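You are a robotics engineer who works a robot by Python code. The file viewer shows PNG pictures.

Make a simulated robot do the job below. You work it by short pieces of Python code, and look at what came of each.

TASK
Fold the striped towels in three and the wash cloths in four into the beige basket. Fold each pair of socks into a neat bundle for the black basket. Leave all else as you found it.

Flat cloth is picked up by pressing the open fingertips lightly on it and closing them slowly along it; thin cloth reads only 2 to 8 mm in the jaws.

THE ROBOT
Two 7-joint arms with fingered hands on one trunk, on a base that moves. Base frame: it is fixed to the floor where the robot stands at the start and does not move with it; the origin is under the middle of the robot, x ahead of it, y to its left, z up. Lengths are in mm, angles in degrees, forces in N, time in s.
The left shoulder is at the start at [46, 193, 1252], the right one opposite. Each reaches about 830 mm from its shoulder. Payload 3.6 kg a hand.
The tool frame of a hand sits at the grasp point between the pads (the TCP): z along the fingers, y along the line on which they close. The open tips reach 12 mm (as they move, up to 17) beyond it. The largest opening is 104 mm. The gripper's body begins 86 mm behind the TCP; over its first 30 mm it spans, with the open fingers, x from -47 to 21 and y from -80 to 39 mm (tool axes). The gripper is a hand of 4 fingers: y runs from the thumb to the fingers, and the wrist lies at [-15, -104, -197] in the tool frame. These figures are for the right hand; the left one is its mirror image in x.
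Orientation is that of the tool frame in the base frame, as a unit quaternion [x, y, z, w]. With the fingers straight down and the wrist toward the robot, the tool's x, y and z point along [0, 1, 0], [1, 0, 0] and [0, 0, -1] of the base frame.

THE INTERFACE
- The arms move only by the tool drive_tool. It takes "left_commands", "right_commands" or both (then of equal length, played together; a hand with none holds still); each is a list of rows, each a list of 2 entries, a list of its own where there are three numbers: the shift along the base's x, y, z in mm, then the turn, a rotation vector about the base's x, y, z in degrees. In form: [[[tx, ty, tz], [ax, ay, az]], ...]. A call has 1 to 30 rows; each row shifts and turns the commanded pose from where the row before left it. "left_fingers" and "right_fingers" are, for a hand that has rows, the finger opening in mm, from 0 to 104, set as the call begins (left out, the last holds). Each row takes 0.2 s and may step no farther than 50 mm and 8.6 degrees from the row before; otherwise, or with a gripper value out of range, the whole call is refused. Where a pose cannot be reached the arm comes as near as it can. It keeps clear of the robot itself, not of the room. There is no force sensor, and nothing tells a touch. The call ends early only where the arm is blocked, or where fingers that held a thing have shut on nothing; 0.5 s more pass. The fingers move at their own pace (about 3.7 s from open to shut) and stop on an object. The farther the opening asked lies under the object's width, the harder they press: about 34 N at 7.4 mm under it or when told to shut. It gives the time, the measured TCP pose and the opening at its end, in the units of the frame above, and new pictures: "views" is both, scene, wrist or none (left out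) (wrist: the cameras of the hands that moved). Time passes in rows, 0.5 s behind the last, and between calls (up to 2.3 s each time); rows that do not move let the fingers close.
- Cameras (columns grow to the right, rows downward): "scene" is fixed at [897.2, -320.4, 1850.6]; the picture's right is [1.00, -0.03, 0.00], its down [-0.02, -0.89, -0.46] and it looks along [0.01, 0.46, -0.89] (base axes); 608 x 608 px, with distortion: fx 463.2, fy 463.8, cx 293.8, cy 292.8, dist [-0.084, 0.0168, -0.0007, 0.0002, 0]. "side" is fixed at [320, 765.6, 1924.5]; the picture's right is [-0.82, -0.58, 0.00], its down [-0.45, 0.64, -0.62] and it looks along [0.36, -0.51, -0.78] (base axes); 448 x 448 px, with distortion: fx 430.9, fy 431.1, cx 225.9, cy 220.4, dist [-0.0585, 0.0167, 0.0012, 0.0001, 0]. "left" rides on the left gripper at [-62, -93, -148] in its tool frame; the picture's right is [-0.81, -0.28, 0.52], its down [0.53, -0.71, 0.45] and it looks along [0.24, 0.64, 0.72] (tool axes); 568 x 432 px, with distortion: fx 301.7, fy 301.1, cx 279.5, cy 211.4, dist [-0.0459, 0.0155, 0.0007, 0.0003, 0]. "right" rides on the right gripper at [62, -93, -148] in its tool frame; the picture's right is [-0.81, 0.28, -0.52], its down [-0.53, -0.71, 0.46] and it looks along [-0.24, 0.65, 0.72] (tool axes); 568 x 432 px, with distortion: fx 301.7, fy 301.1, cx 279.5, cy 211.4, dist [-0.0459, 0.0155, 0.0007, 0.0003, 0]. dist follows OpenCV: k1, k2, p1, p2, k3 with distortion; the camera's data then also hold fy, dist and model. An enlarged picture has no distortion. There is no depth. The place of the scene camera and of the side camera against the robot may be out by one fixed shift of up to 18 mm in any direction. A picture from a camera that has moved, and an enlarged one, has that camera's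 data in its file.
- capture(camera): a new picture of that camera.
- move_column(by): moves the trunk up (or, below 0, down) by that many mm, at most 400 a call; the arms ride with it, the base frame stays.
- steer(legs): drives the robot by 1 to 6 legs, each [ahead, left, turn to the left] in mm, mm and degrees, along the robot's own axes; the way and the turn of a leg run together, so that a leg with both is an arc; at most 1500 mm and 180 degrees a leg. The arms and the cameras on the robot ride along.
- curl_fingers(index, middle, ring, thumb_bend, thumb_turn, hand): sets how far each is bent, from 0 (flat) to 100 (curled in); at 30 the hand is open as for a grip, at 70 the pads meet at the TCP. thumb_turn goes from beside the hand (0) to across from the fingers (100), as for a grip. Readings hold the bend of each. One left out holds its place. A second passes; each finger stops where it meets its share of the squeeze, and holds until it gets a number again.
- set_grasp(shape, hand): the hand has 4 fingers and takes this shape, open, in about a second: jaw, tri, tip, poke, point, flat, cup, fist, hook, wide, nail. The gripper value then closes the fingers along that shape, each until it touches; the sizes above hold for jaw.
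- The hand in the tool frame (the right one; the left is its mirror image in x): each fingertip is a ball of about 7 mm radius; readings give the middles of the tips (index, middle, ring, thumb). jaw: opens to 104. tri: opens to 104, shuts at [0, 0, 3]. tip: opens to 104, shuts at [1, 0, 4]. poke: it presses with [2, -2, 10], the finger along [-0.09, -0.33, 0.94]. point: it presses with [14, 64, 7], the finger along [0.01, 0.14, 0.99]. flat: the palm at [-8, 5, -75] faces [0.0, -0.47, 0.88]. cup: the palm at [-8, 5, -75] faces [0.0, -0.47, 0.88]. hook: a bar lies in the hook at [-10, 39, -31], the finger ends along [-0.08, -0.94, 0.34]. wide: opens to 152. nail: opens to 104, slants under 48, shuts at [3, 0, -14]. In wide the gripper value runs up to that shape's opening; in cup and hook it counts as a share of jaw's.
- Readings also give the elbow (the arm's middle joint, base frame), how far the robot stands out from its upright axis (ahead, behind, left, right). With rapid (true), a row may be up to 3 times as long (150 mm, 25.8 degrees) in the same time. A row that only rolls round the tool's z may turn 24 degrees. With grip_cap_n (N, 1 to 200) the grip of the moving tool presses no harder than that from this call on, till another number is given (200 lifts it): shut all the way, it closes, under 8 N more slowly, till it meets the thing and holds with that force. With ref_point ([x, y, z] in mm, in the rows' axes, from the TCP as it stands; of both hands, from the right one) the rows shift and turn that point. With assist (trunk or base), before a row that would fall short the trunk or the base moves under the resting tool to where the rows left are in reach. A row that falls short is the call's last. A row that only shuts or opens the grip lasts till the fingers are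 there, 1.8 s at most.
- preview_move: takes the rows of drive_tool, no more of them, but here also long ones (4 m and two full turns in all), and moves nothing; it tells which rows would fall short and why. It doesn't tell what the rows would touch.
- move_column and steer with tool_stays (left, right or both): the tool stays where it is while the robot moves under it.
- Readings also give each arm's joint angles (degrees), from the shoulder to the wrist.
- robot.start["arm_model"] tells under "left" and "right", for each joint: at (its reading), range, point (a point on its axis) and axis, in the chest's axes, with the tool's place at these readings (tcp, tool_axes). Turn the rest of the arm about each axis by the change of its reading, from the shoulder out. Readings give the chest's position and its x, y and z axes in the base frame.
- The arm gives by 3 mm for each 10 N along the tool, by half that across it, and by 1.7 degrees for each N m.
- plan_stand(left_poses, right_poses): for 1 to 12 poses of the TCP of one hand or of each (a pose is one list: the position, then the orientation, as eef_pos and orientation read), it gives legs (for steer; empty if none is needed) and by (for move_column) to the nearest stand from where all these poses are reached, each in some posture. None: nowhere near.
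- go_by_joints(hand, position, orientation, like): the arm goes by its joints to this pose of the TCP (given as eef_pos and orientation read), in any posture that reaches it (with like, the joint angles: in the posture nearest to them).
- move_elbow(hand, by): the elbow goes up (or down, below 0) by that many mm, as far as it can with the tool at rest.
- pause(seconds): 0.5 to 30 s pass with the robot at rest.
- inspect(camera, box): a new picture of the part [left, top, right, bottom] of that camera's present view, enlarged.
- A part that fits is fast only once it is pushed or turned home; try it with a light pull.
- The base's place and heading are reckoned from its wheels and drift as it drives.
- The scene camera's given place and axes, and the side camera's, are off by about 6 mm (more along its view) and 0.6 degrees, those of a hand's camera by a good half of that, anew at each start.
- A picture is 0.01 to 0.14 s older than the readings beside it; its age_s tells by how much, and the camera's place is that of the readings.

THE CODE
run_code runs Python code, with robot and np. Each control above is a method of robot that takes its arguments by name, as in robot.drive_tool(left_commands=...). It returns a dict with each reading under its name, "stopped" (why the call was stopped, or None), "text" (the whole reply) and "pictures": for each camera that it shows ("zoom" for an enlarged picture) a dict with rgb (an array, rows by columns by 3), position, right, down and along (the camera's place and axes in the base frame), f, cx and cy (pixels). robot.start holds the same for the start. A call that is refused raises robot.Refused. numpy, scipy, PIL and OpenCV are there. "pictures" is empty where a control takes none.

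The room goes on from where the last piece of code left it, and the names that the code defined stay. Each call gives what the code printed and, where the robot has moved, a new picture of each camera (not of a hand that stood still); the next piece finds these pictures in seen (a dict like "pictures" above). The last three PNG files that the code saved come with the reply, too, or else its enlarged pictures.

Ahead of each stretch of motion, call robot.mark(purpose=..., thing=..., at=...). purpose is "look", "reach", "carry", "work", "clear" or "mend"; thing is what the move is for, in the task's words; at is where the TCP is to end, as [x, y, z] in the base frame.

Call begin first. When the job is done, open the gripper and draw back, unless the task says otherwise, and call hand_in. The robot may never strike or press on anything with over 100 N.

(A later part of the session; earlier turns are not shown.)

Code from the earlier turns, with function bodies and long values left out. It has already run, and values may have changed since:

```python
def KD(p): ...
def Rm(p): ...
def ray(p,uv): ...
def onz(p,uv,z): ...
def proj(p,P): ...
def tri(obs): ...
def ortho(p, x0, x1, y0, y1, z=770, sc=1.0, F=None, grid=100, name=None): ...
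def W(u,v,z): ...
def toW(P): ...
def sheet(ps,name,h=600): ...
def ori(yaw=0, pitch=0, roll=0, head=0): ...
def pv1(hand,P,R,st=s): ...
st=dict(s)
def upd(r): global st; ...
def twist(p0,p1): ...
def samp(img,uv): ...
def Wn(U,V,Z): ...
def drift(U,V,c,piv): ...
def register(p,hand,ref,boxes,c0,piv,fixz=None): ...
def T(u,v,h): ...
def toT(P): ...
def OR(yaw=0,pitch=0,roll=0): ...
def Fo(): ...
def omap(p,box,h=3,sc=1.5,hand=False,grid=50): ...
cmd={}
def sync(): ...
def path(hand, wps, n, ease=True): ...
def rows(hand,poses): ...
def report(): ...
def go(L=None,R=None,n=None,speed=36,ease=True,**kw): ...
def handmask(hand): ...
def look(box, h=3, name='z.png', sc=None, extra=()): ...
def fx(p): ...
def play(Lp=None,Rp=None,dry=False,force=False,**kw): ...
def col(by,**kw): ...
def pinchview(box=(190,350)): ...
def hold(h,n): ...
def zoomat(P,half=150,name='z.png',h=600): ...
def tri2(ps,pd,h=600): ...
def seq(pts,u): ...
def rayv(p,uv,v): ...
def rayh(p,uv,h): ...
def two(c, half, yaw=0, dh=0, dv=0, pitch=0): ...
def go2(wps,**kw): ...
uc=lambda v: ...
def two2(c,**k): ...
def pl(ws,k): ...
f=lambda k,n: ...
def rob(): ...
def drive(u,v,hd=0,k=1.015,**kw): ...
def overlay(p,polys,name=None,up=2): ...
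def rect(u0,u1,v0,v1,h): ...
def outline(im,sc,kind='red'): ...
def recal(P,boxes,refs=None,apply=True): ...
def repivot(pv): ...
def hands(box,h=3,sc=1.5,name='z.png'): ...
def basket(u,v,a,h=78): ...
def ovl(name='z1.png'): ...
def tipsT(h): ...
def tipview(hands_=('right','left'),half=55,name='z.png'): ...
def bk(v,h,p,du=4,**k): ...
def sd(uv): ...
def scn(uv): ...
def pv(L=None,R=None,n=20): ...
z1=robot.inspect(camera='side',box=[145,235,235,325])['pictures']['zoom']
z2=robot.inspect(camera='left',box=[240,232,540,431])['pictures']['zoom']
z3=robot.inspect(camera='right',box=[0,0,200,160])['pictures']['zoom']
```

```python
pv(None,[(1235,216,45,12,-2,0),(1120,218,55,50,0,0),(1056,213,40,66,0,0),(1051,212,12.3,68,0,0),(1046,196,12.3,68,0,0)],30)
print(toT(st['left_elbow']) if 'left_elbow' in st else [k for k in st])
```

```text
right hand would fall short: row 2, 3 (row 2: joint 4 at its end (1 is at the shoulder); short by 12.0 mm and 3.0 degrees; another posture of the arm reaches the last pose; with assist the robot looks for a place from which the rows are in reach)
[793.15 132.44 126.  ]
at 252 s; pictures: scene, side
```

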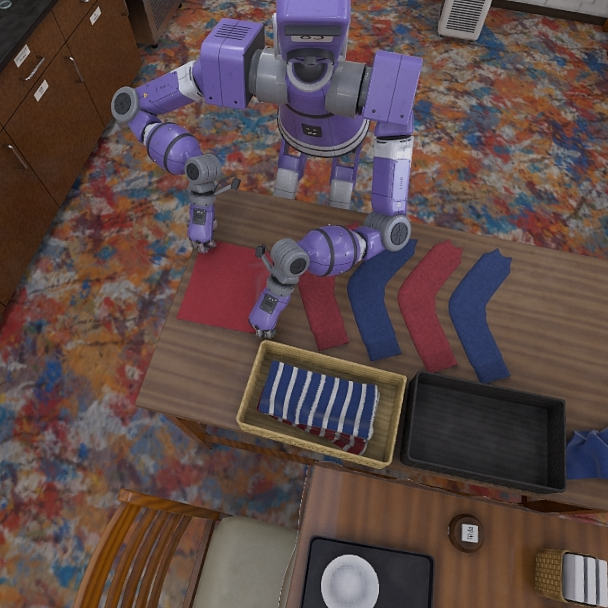

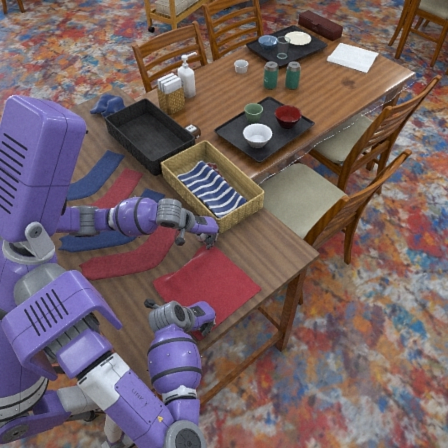

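```python
W1=[(1247,217,24,4,-5,0),(1215,240,44,22,-3,0),(1120,232,50,52,0,0),(1057,214,36,66,0,0),(1051,212,12.3,68,0,0)]
pv(None,W1+[(1046,196,12.3,68,0,0)],30)
```

```text
every row is in reach
at 254 s; pictures: scene, side
```

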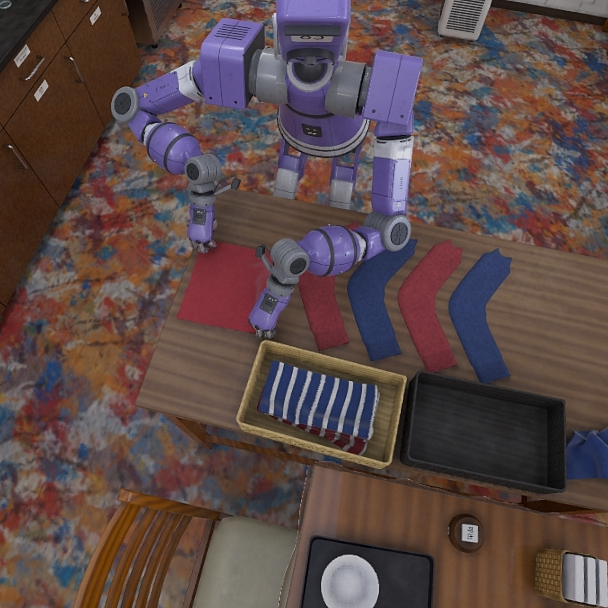

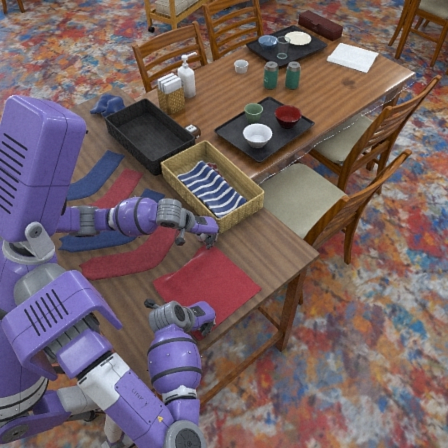

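```python
robot.mark(purpose="reach",thing="red wash cloth",at=list(map(float,T(1051,212,12))))
W1=[(1247,217,24,4,-5,0),(1212,232,34,22,-3,0),(1125,214,33,54,0,0),(1058,211,28,67,0,0),(1051,212,12.3,68,0,0)]
go(None,W1,speed=40)
robot.mark(purpose="work",thing="red wash cloth",at=list(map(float,T(1045,196,12))))
go([(1045,416,11.5,-18,0,0)],[(1045,196,12.3,68,0,0)],n=4)
look((990,1310,150,470),h=4,name='b.png',sc=1.9,extra=('left',))
```

```text
left T [1045.7  412.4   12.1] err [-0.3  0.4  0.3] rot [-0.3 -0.2  0. ] w 0.0 tips h [4.1, 2.4, 3.9, 10.6]
right T [1050.1  212.5   13.8] err [-0.9  0.5  1.5] rot [-0.1 -0.2  0.1] w 0.0 tips h [5.0, 2.4, 6.0, 7.9]
left T [1045.   415.5   11.9] err [-0.  -0.5  0.4] rot [-0.1 -0.1  0. ] w 0.0 tips h [3.9, 2.1, 3.7, 10.4]
right T [1045.3  196.8   13.6] err [0.3 0.8 1.3] rot [-0.1 -0.2 -0. ] w 0.0 tips h [5.8, 2.6, 5.5, 8.0]
at 259 s; pictures: scene, right, left, side, b.png
```

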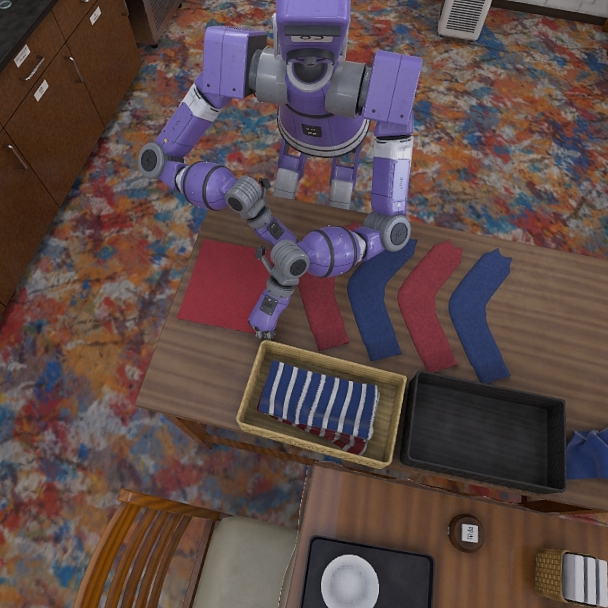

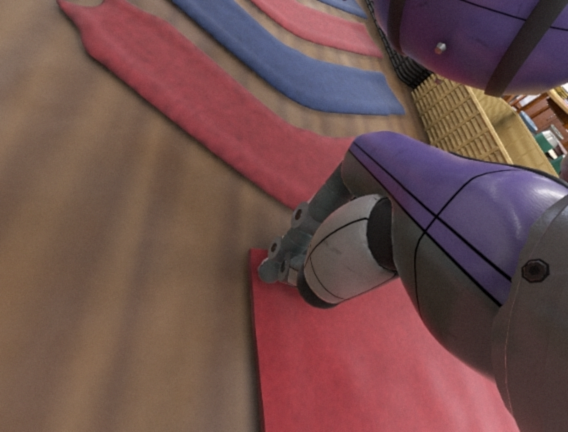

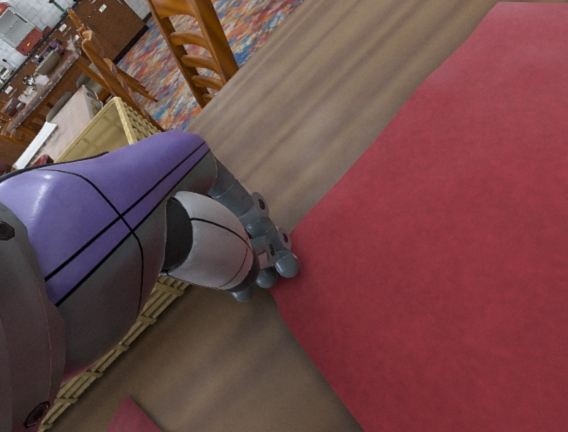

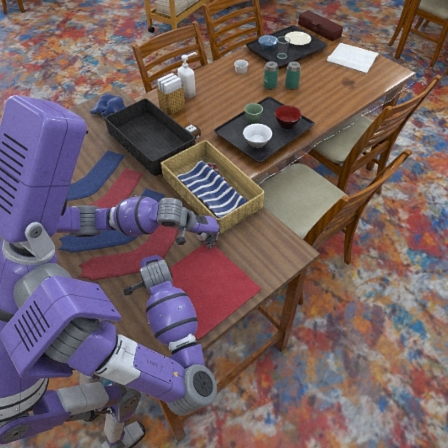

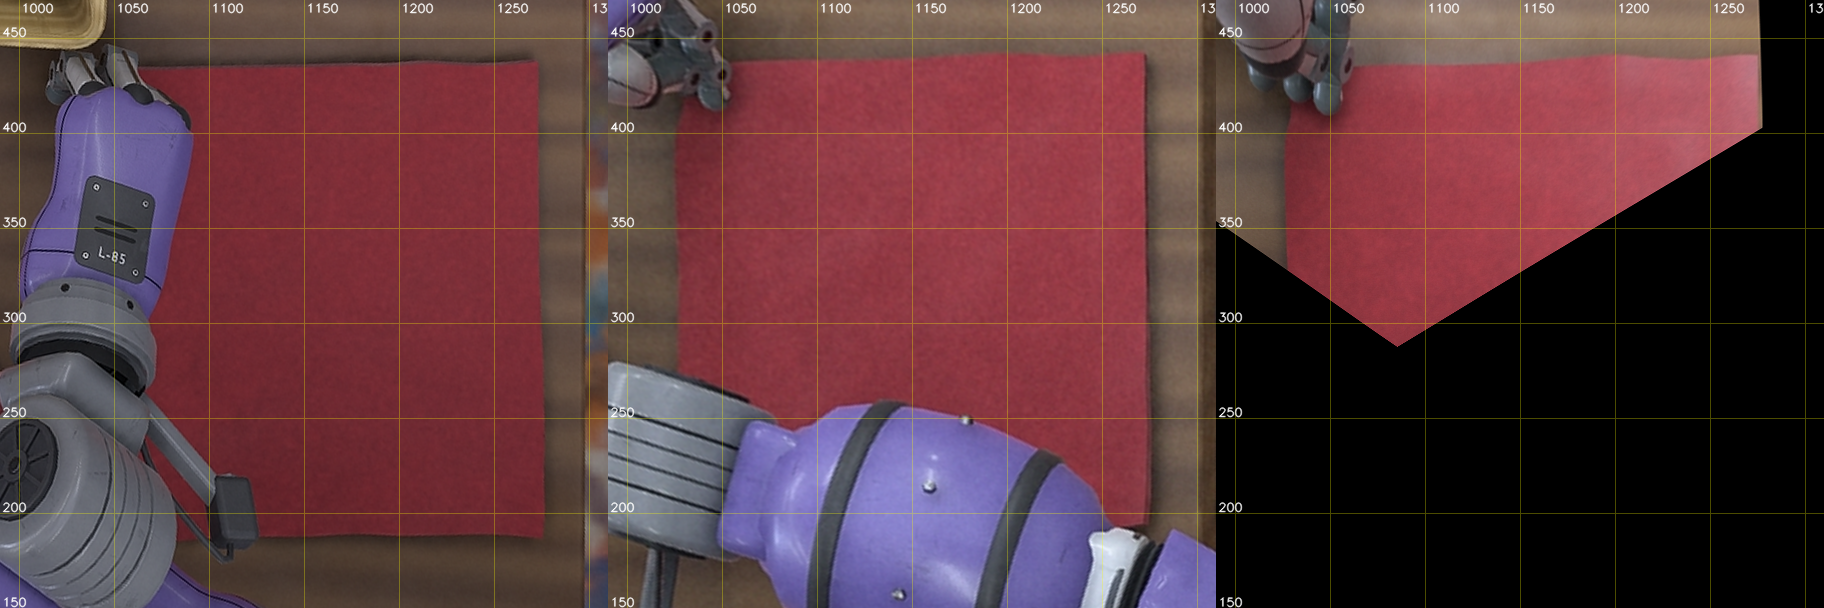

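```python
robot.mark(purpose="reach",thing="red wash cloth",at=list(map(float,T(1241,315,12))))
Rp=path('right',[(1050,197,28,67,0,0),(1120,220,40,48,0,0),(1205,285,48,16,0,0),(1241,315,34,1,0,0)],13)
Lp=path('left',[(1045,416,30,-18,0,0),(1046,412,44,-16,0,0)],5)
c0=cmd['left'];cmd['left']=Lp[-1];Lp+=path('left',[(1054,350,46,-6,0,0),(1060,312,34,1,0,0)],8);cmd['left']=c0
play(Lp,Rp,lf=42,rf=42)
look((990,1310,150,470),h=4,name='b.png',sc=1.5,extra=('left','right'))
```

```text
left T [1059.8  311.5   33.9] err [-0.2 -0.5 -0.1] rot [-0.1  0.1  0.1] w 39.7 tips h [23.8, 23.1, 26.4, 24.2]
right T [1241.1  315.    34.7] err [ 0.1 -0.   0.7] rot [-0.  -0.2 -0.1] w 42.0 tips h [23.7, 24.5, 28.5, 24.1]
at 262 s; pictures: scene, right, left, side, b.png
```

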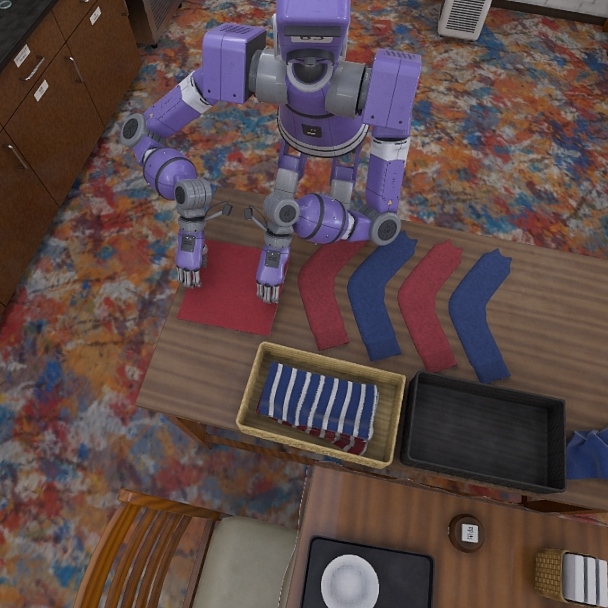

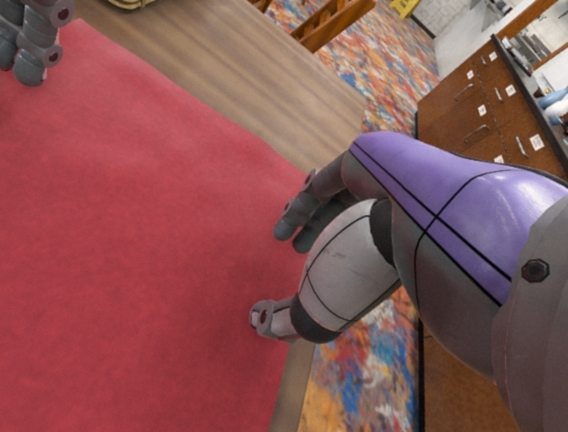

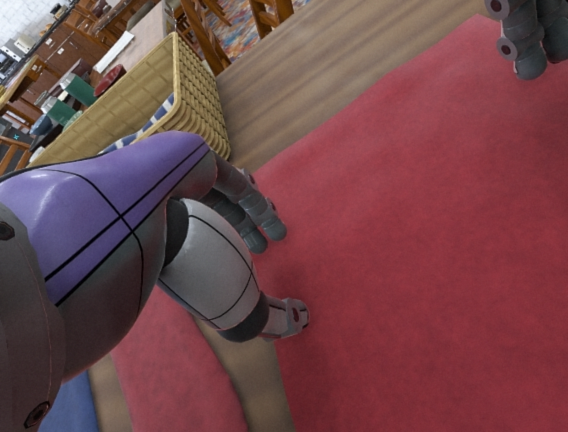

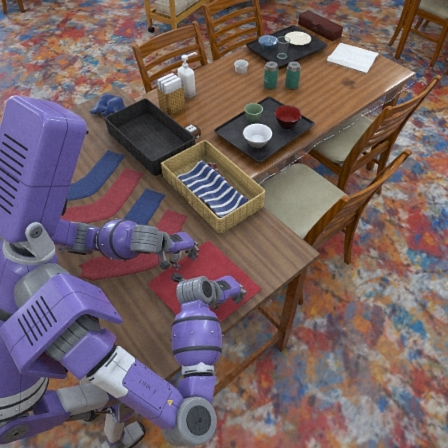

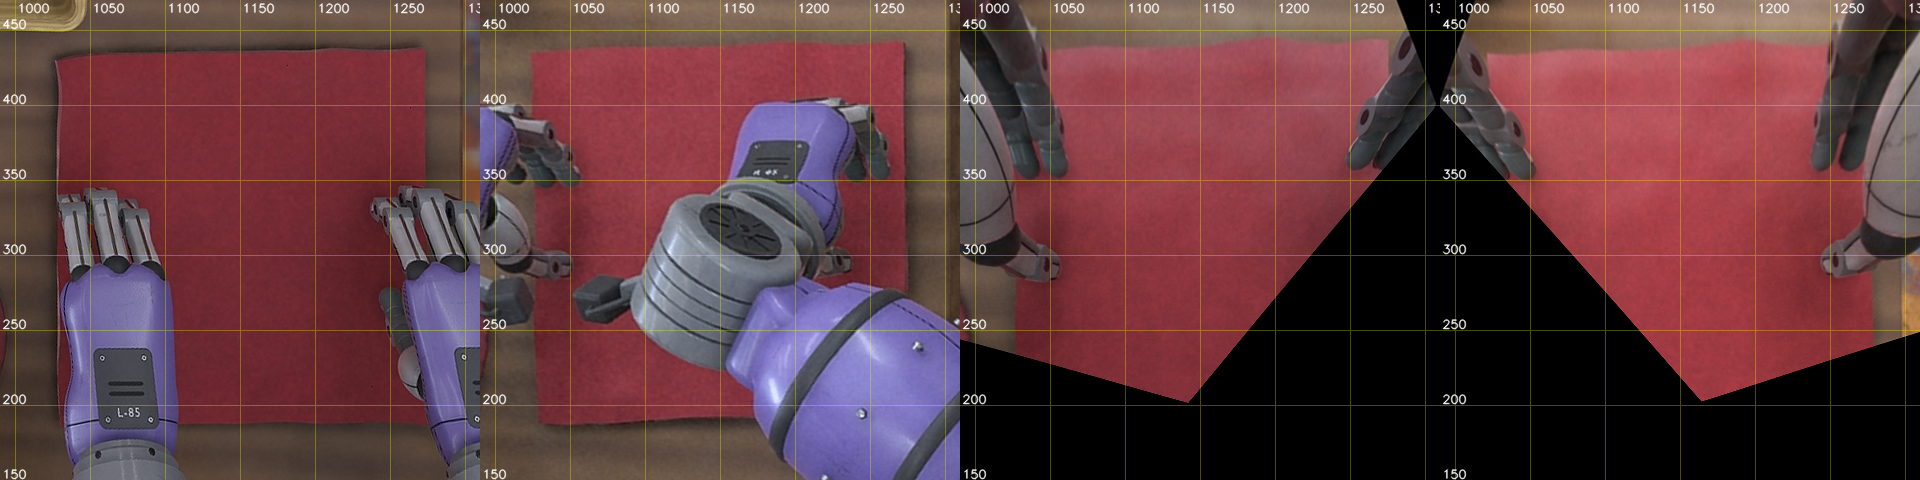

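```python
print(np.round(tipsT('left'),1),np.round(tipsT('right'),1))
go([(1060,312,12.6,1,0,0)],[(1241,315.5,12.4,1,0,0)],n=3)
robot.mark(purpose="work",thing="red wash cloth",at=list(map(float,T(1241,315,12))))
n=10
play([(T(1060,312,12.6-0.5*f(k,3)),OR(1,0,0)) for k in range(1,n+1)],[(T(1241,315.5,12.4-0.5*f(k,3)),OR(1,0,0)) for k in range(1,n+1)],lf=0,rf=0)
look((990,1310,150,470),h=4,name='b.png',sc=1.5,extra=('left','right'))
pinchview()
```

```text
[[1065.   339.2   30.8]
 [1048.4  339.2   30.1]
 [1031.   340.4   33.4]
 [1059.9  282.3   31.2]] [[1234.7  342.5   30.7]
 [1251.3  342.7   31.5]
 [1268.8  343.9   35.5]
 [1241.1  285.    31.1]]
left T [1059.7  312.2   14.1] err [-0.3  0.2  1.5] rot [-0.3  0.1  0.1] w 40.3 tips h [4.1, 3.5, 6.7, 4.3]
right T [1240.3  315.    13.9] err [-0.7 -0.5  1.5] rot [-0.1 -0.2  0. ] w 42.3 tips h [3.0, 3.8, 7.7, 3.3]
left T [1060.4  311.5   14.3] err [ 0.4 -0.5  2.2] rot [-0.2  0.2  0. ] w 0.0 tips h [2.6, 3.6, 7.6, 3.5]
right T [1240.4  315.5   13.8] err [-0.6 -0.   1.9] rot [-0.  -0.2  0. ] w 0.0 tips h [2.0, 2.4, 6.6, 2.6]
at 267 s; pictures: scene, right, left, side, b.png, z1.png
```

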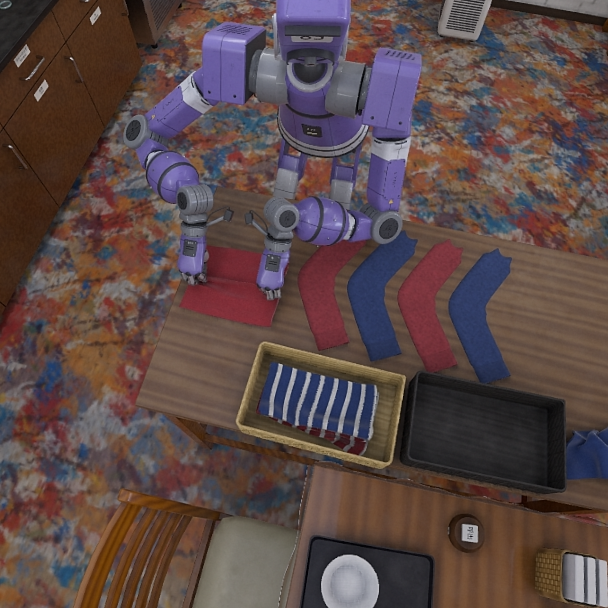

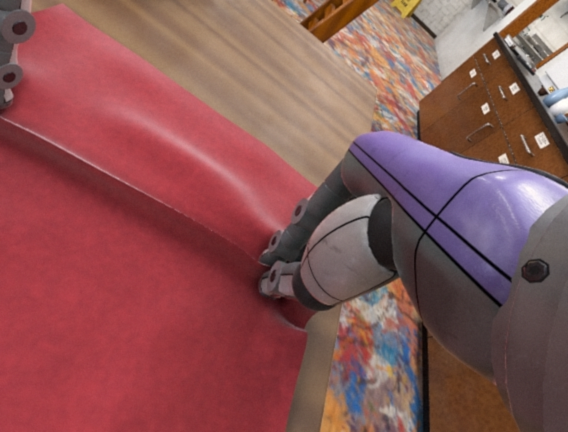

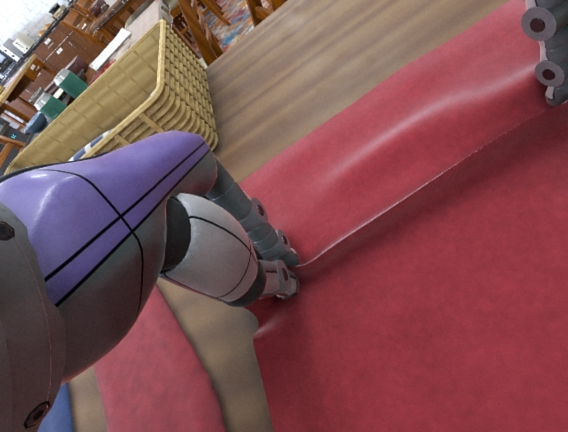

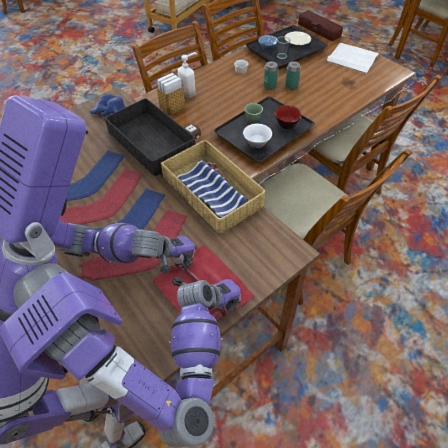

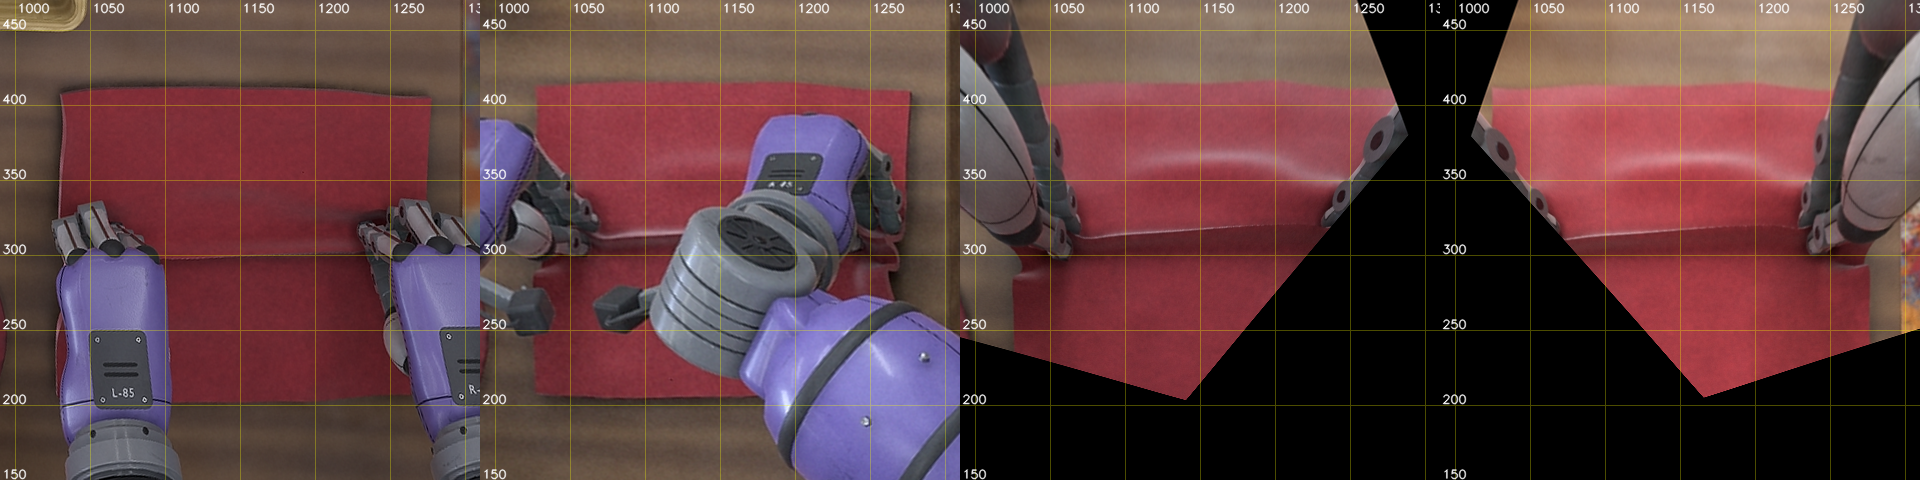

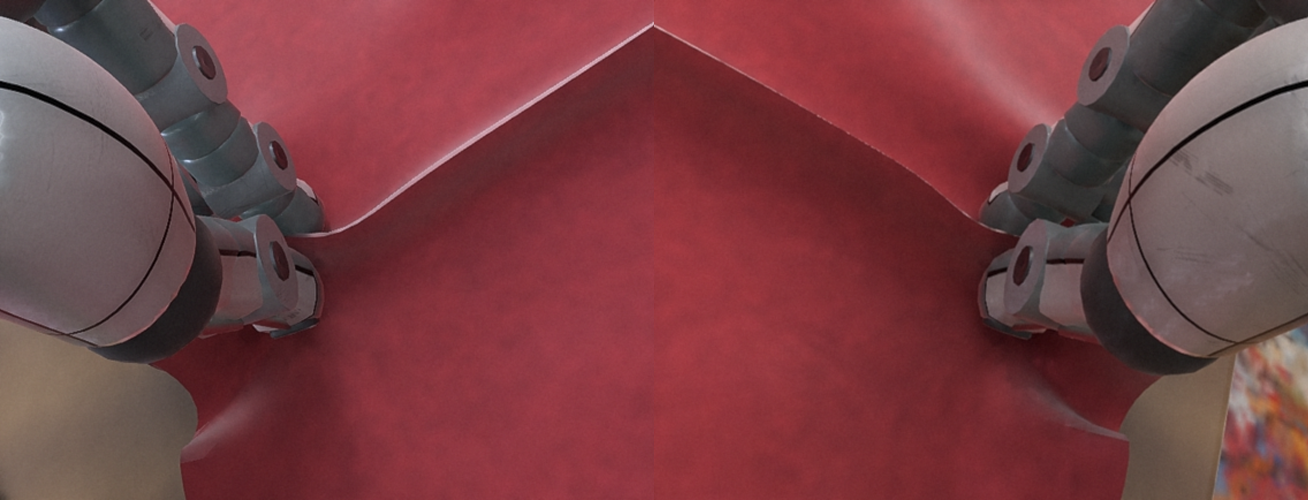

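```python
hw=90.5
def wc(v,h,p,u=1150.5,yaw=1): return two((u,v,h),hw,yaw,pitch=p)
go2([wc(316,50,0),wc(332,105,2),wc(365,142,4),wc(395,150,5)],n=10)
zoomat((1150,390,80),half=170,name='a.png',h=700)
```

```text
left T [1059.5  393.2  149.8] err [-0.5 -0.2 -0.2] rot [ 0.2  0.  -0. ] w 0.0 tips h [138.5, 139.2, 143.2, 138.2]
right T [1241.2  396.9  150.1] err [0.2 0.4 0.1] rot [-0.1  0.   0.1] w 0.0 tips h [138.6, 139.0, 143.0, 138.1]
at 270 s; pictures: scene, right, left, side, a.png
```

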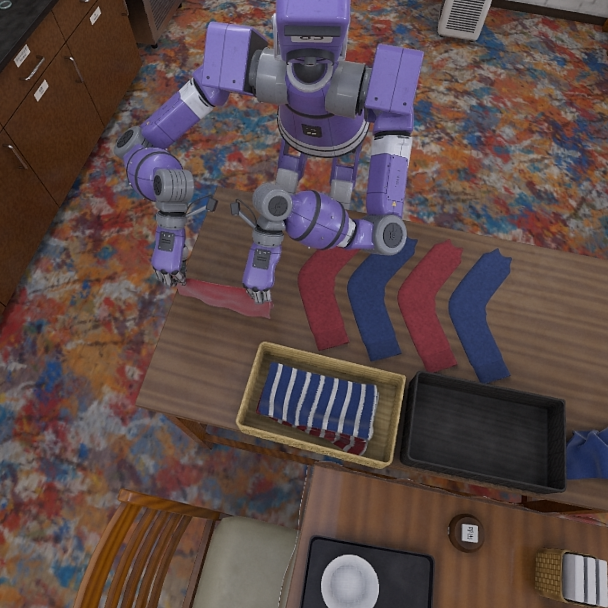

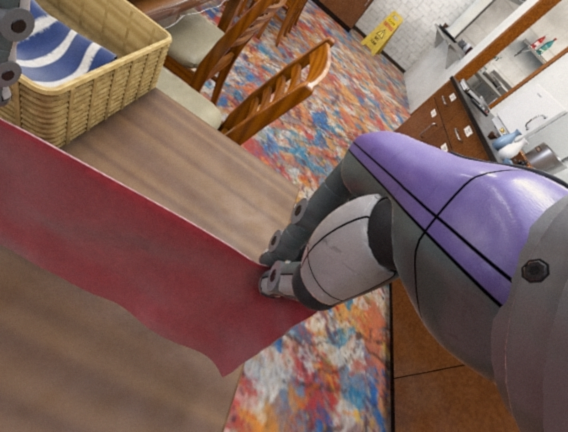

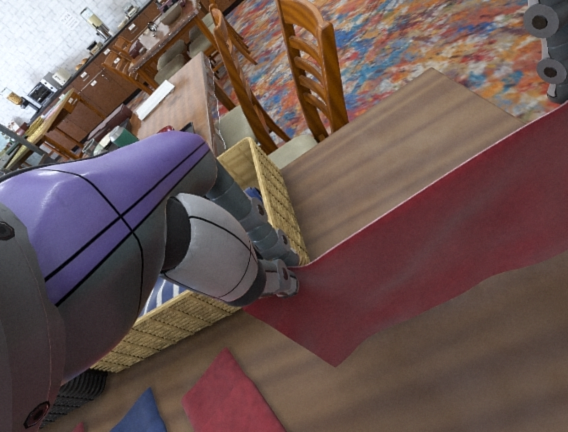

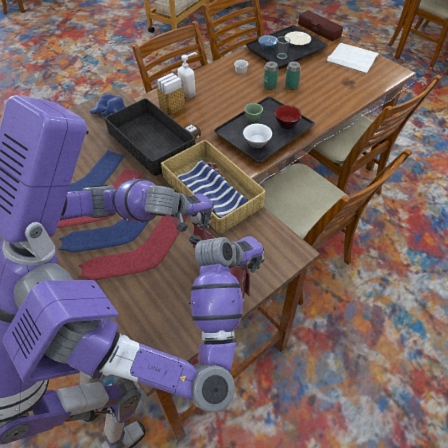

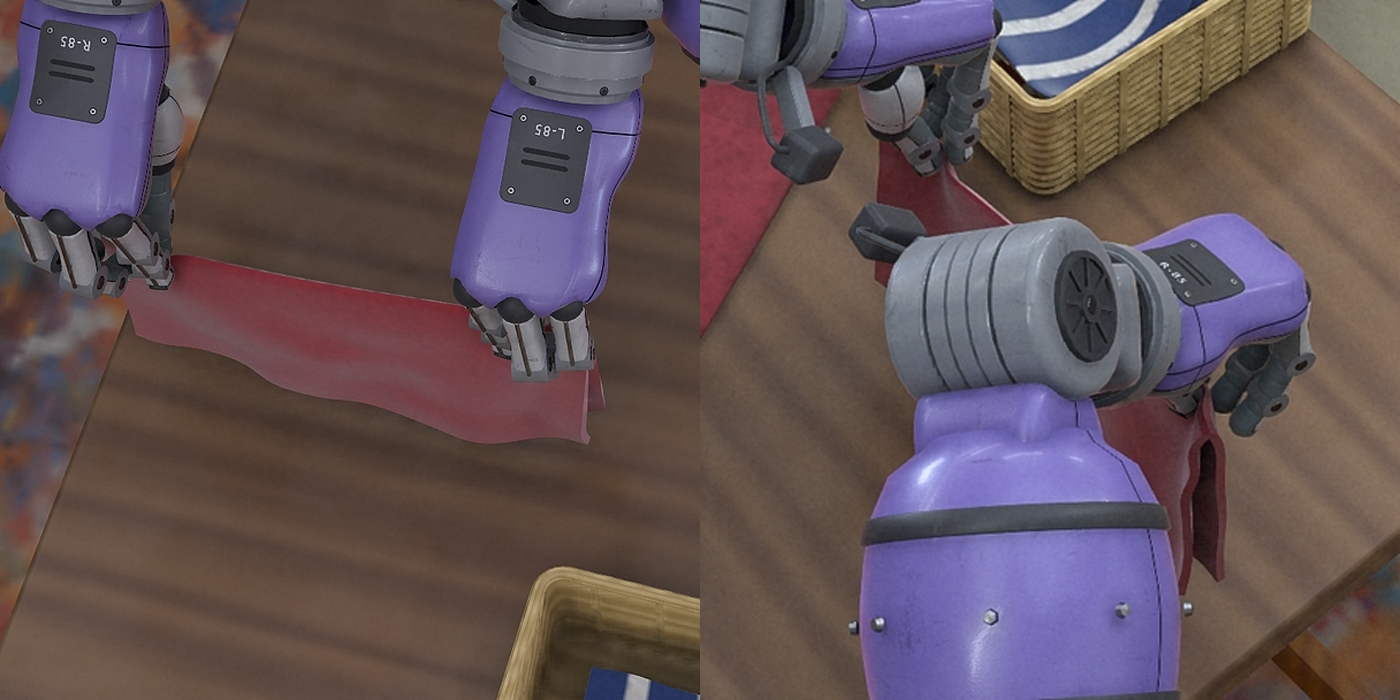

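```python
ws=[wc(374,122,12),wc(338,94,18),wc(298,56,22),wc(266,27,24),wc(256,21,24)]
go2(ws,n=13)
look((990,1310,200,470),h=8,name='b.png',sc=1.5,extra=('left','right'))
zoomat((1260,320,10),half=100,name='a.png',h=600)
```

```text
left T [1060.1  254.2   20.7] err [ 0.1 -0.2 -0.3] rot [ 0.4  0.  -0.1] w 0.0 tips h [11.4, 11.0, 14.1, 6.5]
right T [1240.4  257.8   20.7] err [-0.6  0.2 -0.3] rot [ 0.2 -0.2  0. ] w 0.0 tips h [10.7, 10.9, 13.6, 6.3]
at 275 s; pictures: scene, right, left, side, b.png, a.png
```

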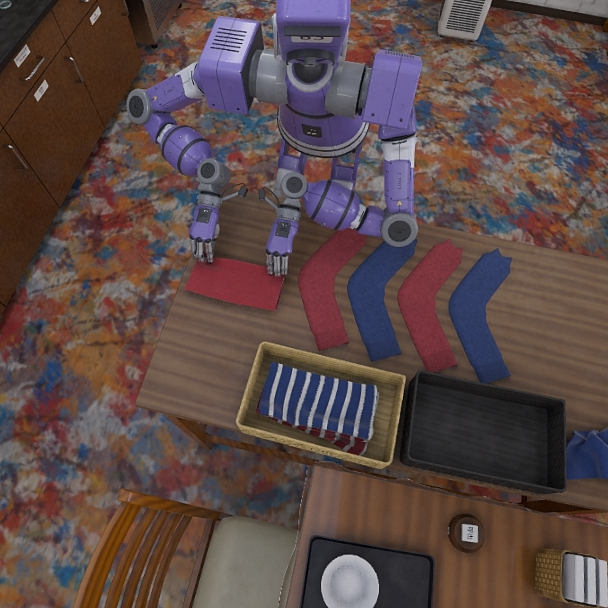

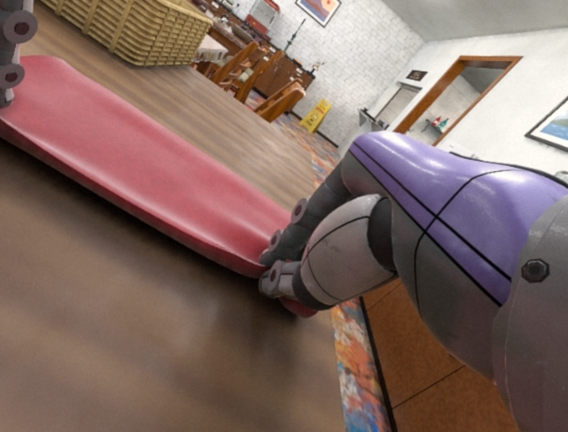

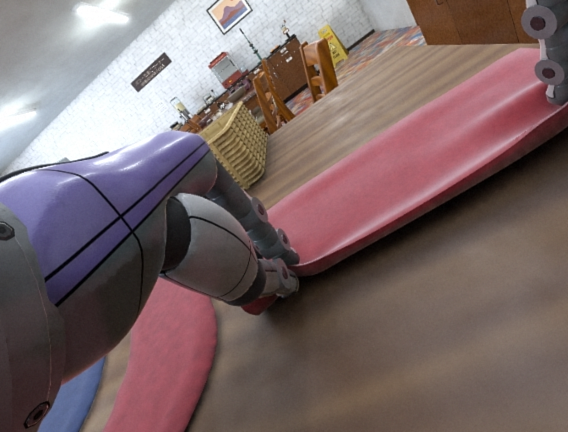

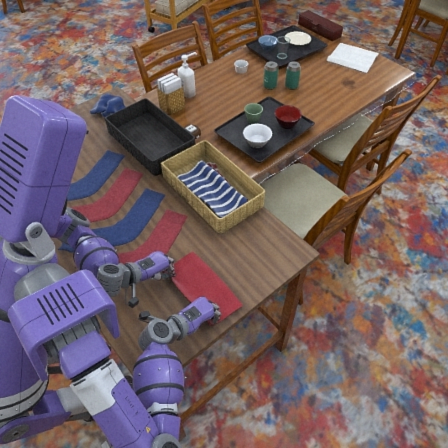

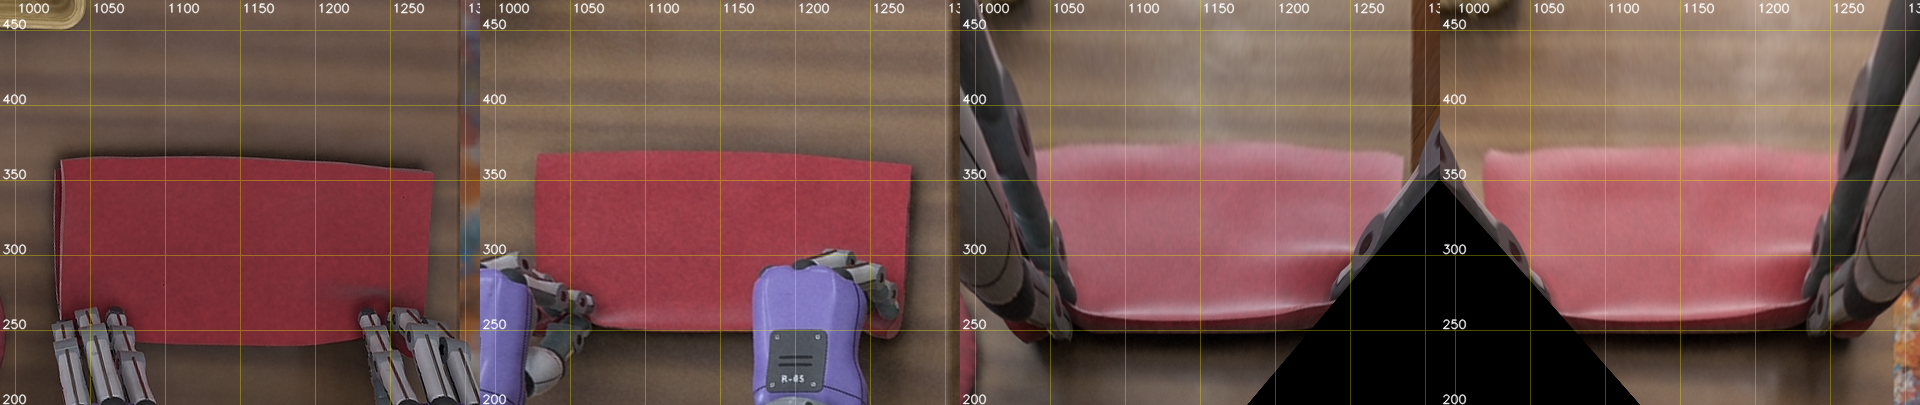

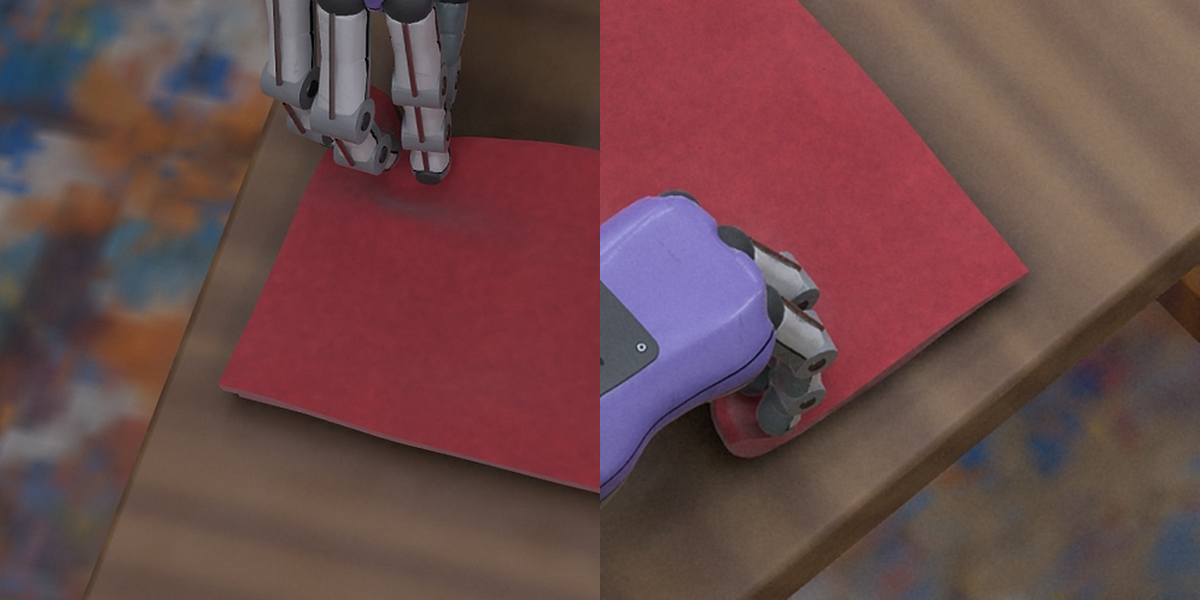

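```python
robot.mark(purpose="clear",thing="red wash cloth",at=list(map(float,T(1241,275,60))))
ws=[wc(256,22,24),wc(256,25,24),wc(256,30,23),wc(258,38,20),wc(263,48,16)]
Lp,Rp=pl(ws,0),pl(ws,1)
c0=dict(cmd);cmd['left']=Lp[-1];cmd['right']=Rp[-1]
Lp2=path('left',[(1010,290,85,0,6,0),(900,330,125,0,0,0)],13)
Rp2=path('right',[(1215,300,62,35,6,0),(1170,300,56,75,1,0),(1152,297,42,90,0,0)],13,ease=False)
cmd.update(c0)
play(Lp+Lp2,Rp+Rp2,lf=30,rf=46)
look((990,1310,200,420),h=8,name='b.png',sc=2,extra=('right',))
zoomat((1150,310,10),half=150,name='a.png',h=700)
```

```text
Traceback (most recent call last):
  File "code111", line 8, in <module>
    play(Lp+Lp2,Rp+Rp2,lf=30,rf=46)
    ~~~~^^^^^^^^^^^^^^^^^^^^^^^^^^^
  File "code29", line 10, in play
    if 'every row' not in t: raise RuntimeError('not in reach: '+' | '.join(l for l in t.split('\n') if 'fingertips' not in l))
                             ^^^^^^^^^^^^^^^^^^^^^^^^^^^^^^^^^^^^^^^^^^^^^^^^^^^^^^^^^^^^^^^^^^^^^^^^^^^^^^^^^^^^^^^^^^^^^^^^^^
RuntimeError: not in reach: right hand would fall short: row 5 (row 5: joint 4 at its end (1 is at the shoulder); short by 8.0 mm and 3.0 degrees; another posture of the arm reaches the last pose; with assist the robot looks for a place from which the rows are in reach)
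at 275 s; pictures: scene, side
```

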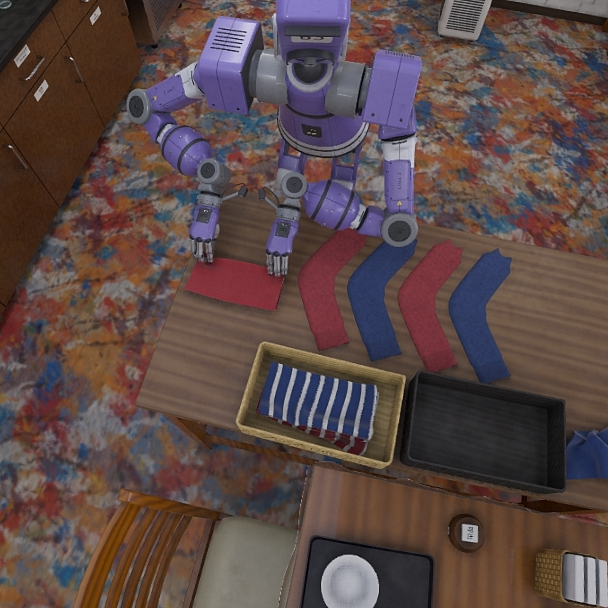

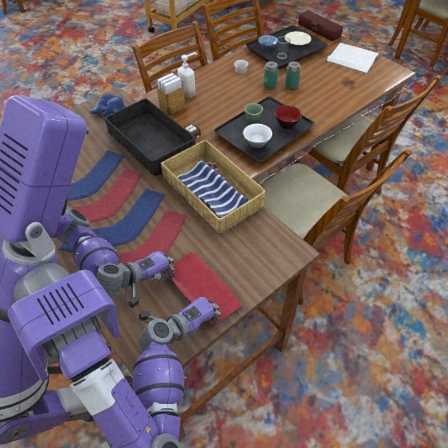

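```python
ws=[wc(256,22,24),wc(256,25,22),wc(256,30,18),wc(258,39,12),wc(265,49,7)]
Lp,Rp=pl(ws,0),pl(ws,1)
c0=dict(cmd);cmd['left']=Lp[-1];cmd['right']=Rp[-1]
Lp2=path('left',[(1010,305,85,0,2,0),(900,350,125,0,0,0)],13)
Rp2=path('right',[(1215,296,58,35,2,0),(1170,300,54,75,0,0),(1152,297,42,90,0,0)],13,ease=False)
cmd.update(c0)
play(Lp+Lp2,Rp+Rp2,lf=30,rf=46)
look((990,1310,200,420),h=8,name='b.png',sc=2,extra=('right',))
zoomat((1150,310,10),half=150,name='a.png',h=700)
```

```text
left T [899.7 349.9 124.5] err [-0.3 -0.1 -0.5] rot [ 0.1  0.3 -0. ] w 28.7 tips h [112.9, 113.3, 117.0, 114.3]
right T [1150.9  296.8   42.5] err [-1.1 -0.2  0.5] rot [-0.1 -0.1  0.1] w 46.7 tips h [31.2, 32.0, 35.7, 32.5]
at 279 s; pictures: scene, right, left, side, b.png, a.png
```

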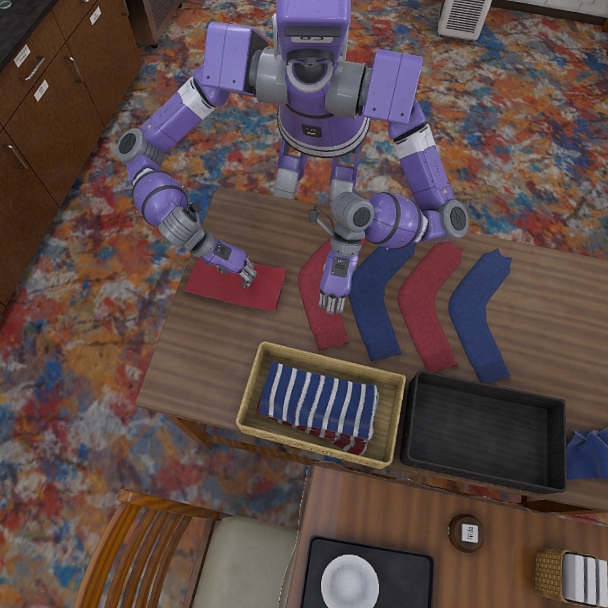

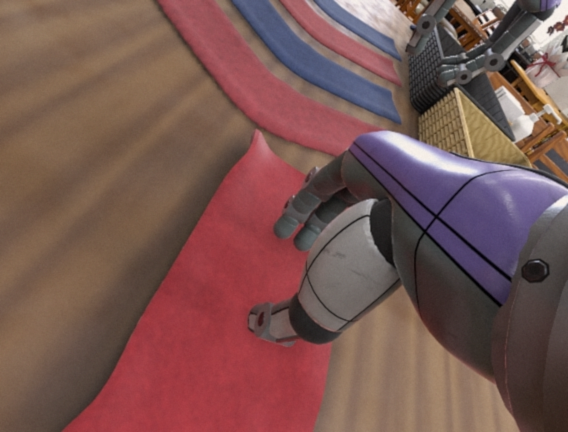

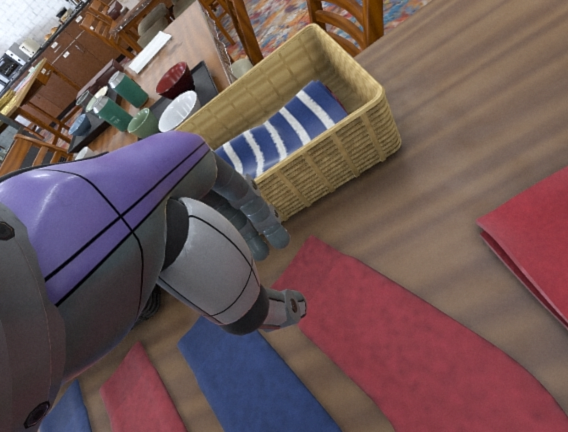

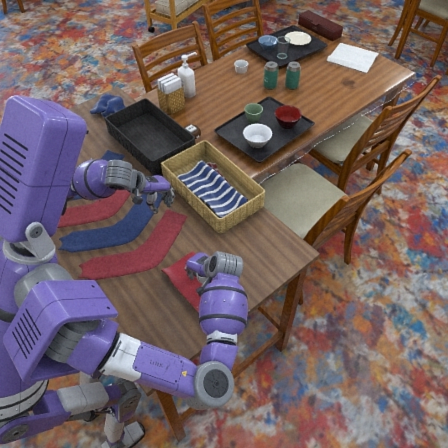

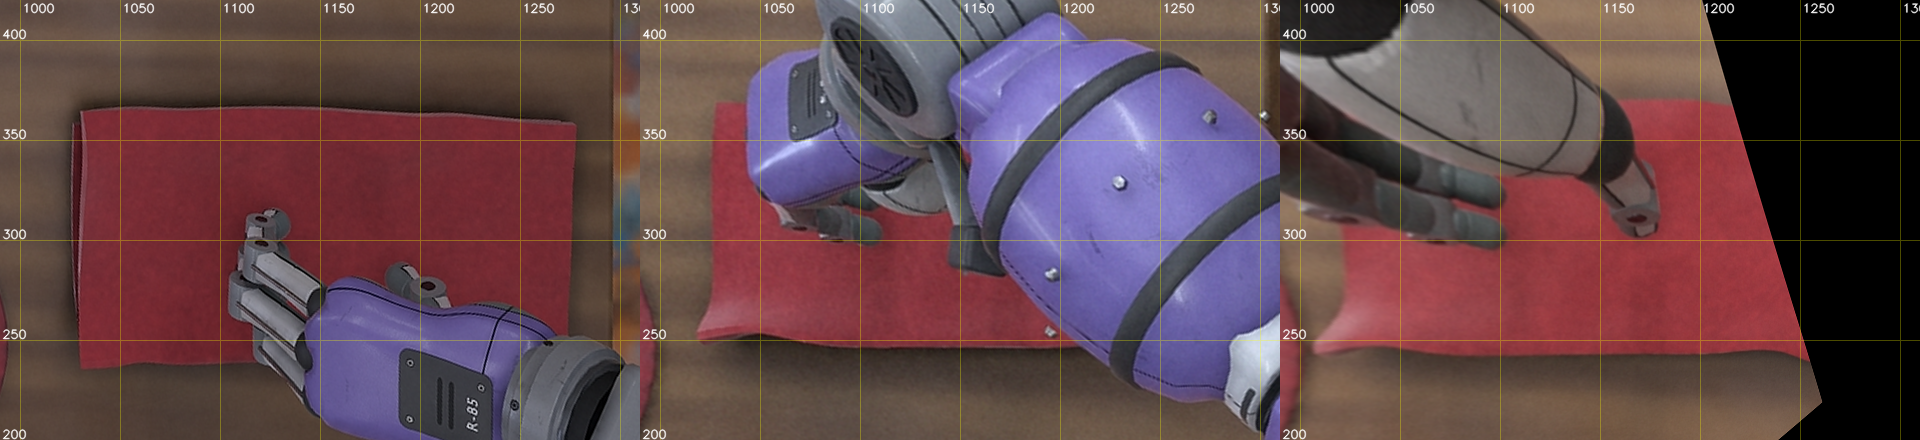

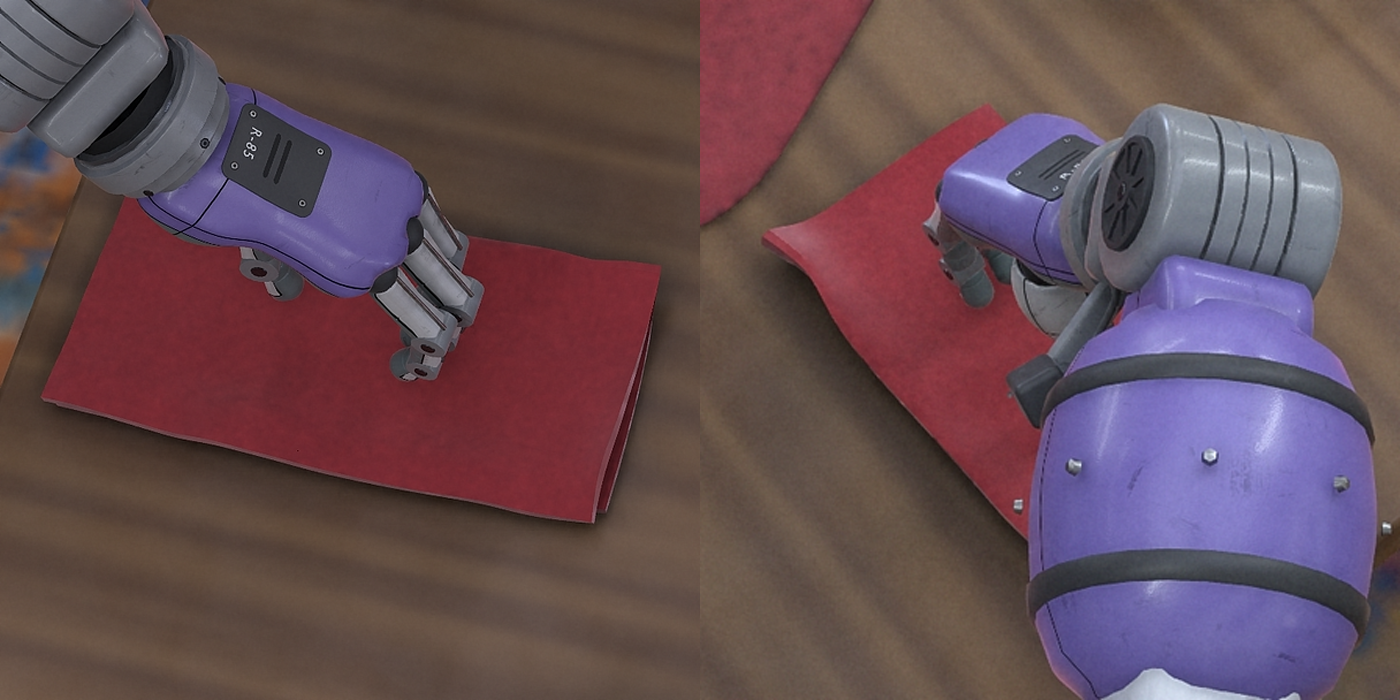

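```python
robot.mark(purpose="reach",thing="red wash cloth",at=list(map(float,T(1151,298,15))))
go(None,[(1151.5,298,15.0,89,0,0)],n=3)
```

```text
left T [900.  349.6 124.7] err [ 0.  -0.4 -0.3] rot [ 0.1  0.2 -0. ] w 28.7 tips h [113.1, 113.5, 117.2, 114.5]
right T [1151.   297.8   16.6] err [-0.5 -0.2  1.6] rot [-0.2 -0.1  0.2] w 46.7 tips h [5.4, 6.1, 9.9, 6.7]
at 280 s; pictures: scene, right, side
```

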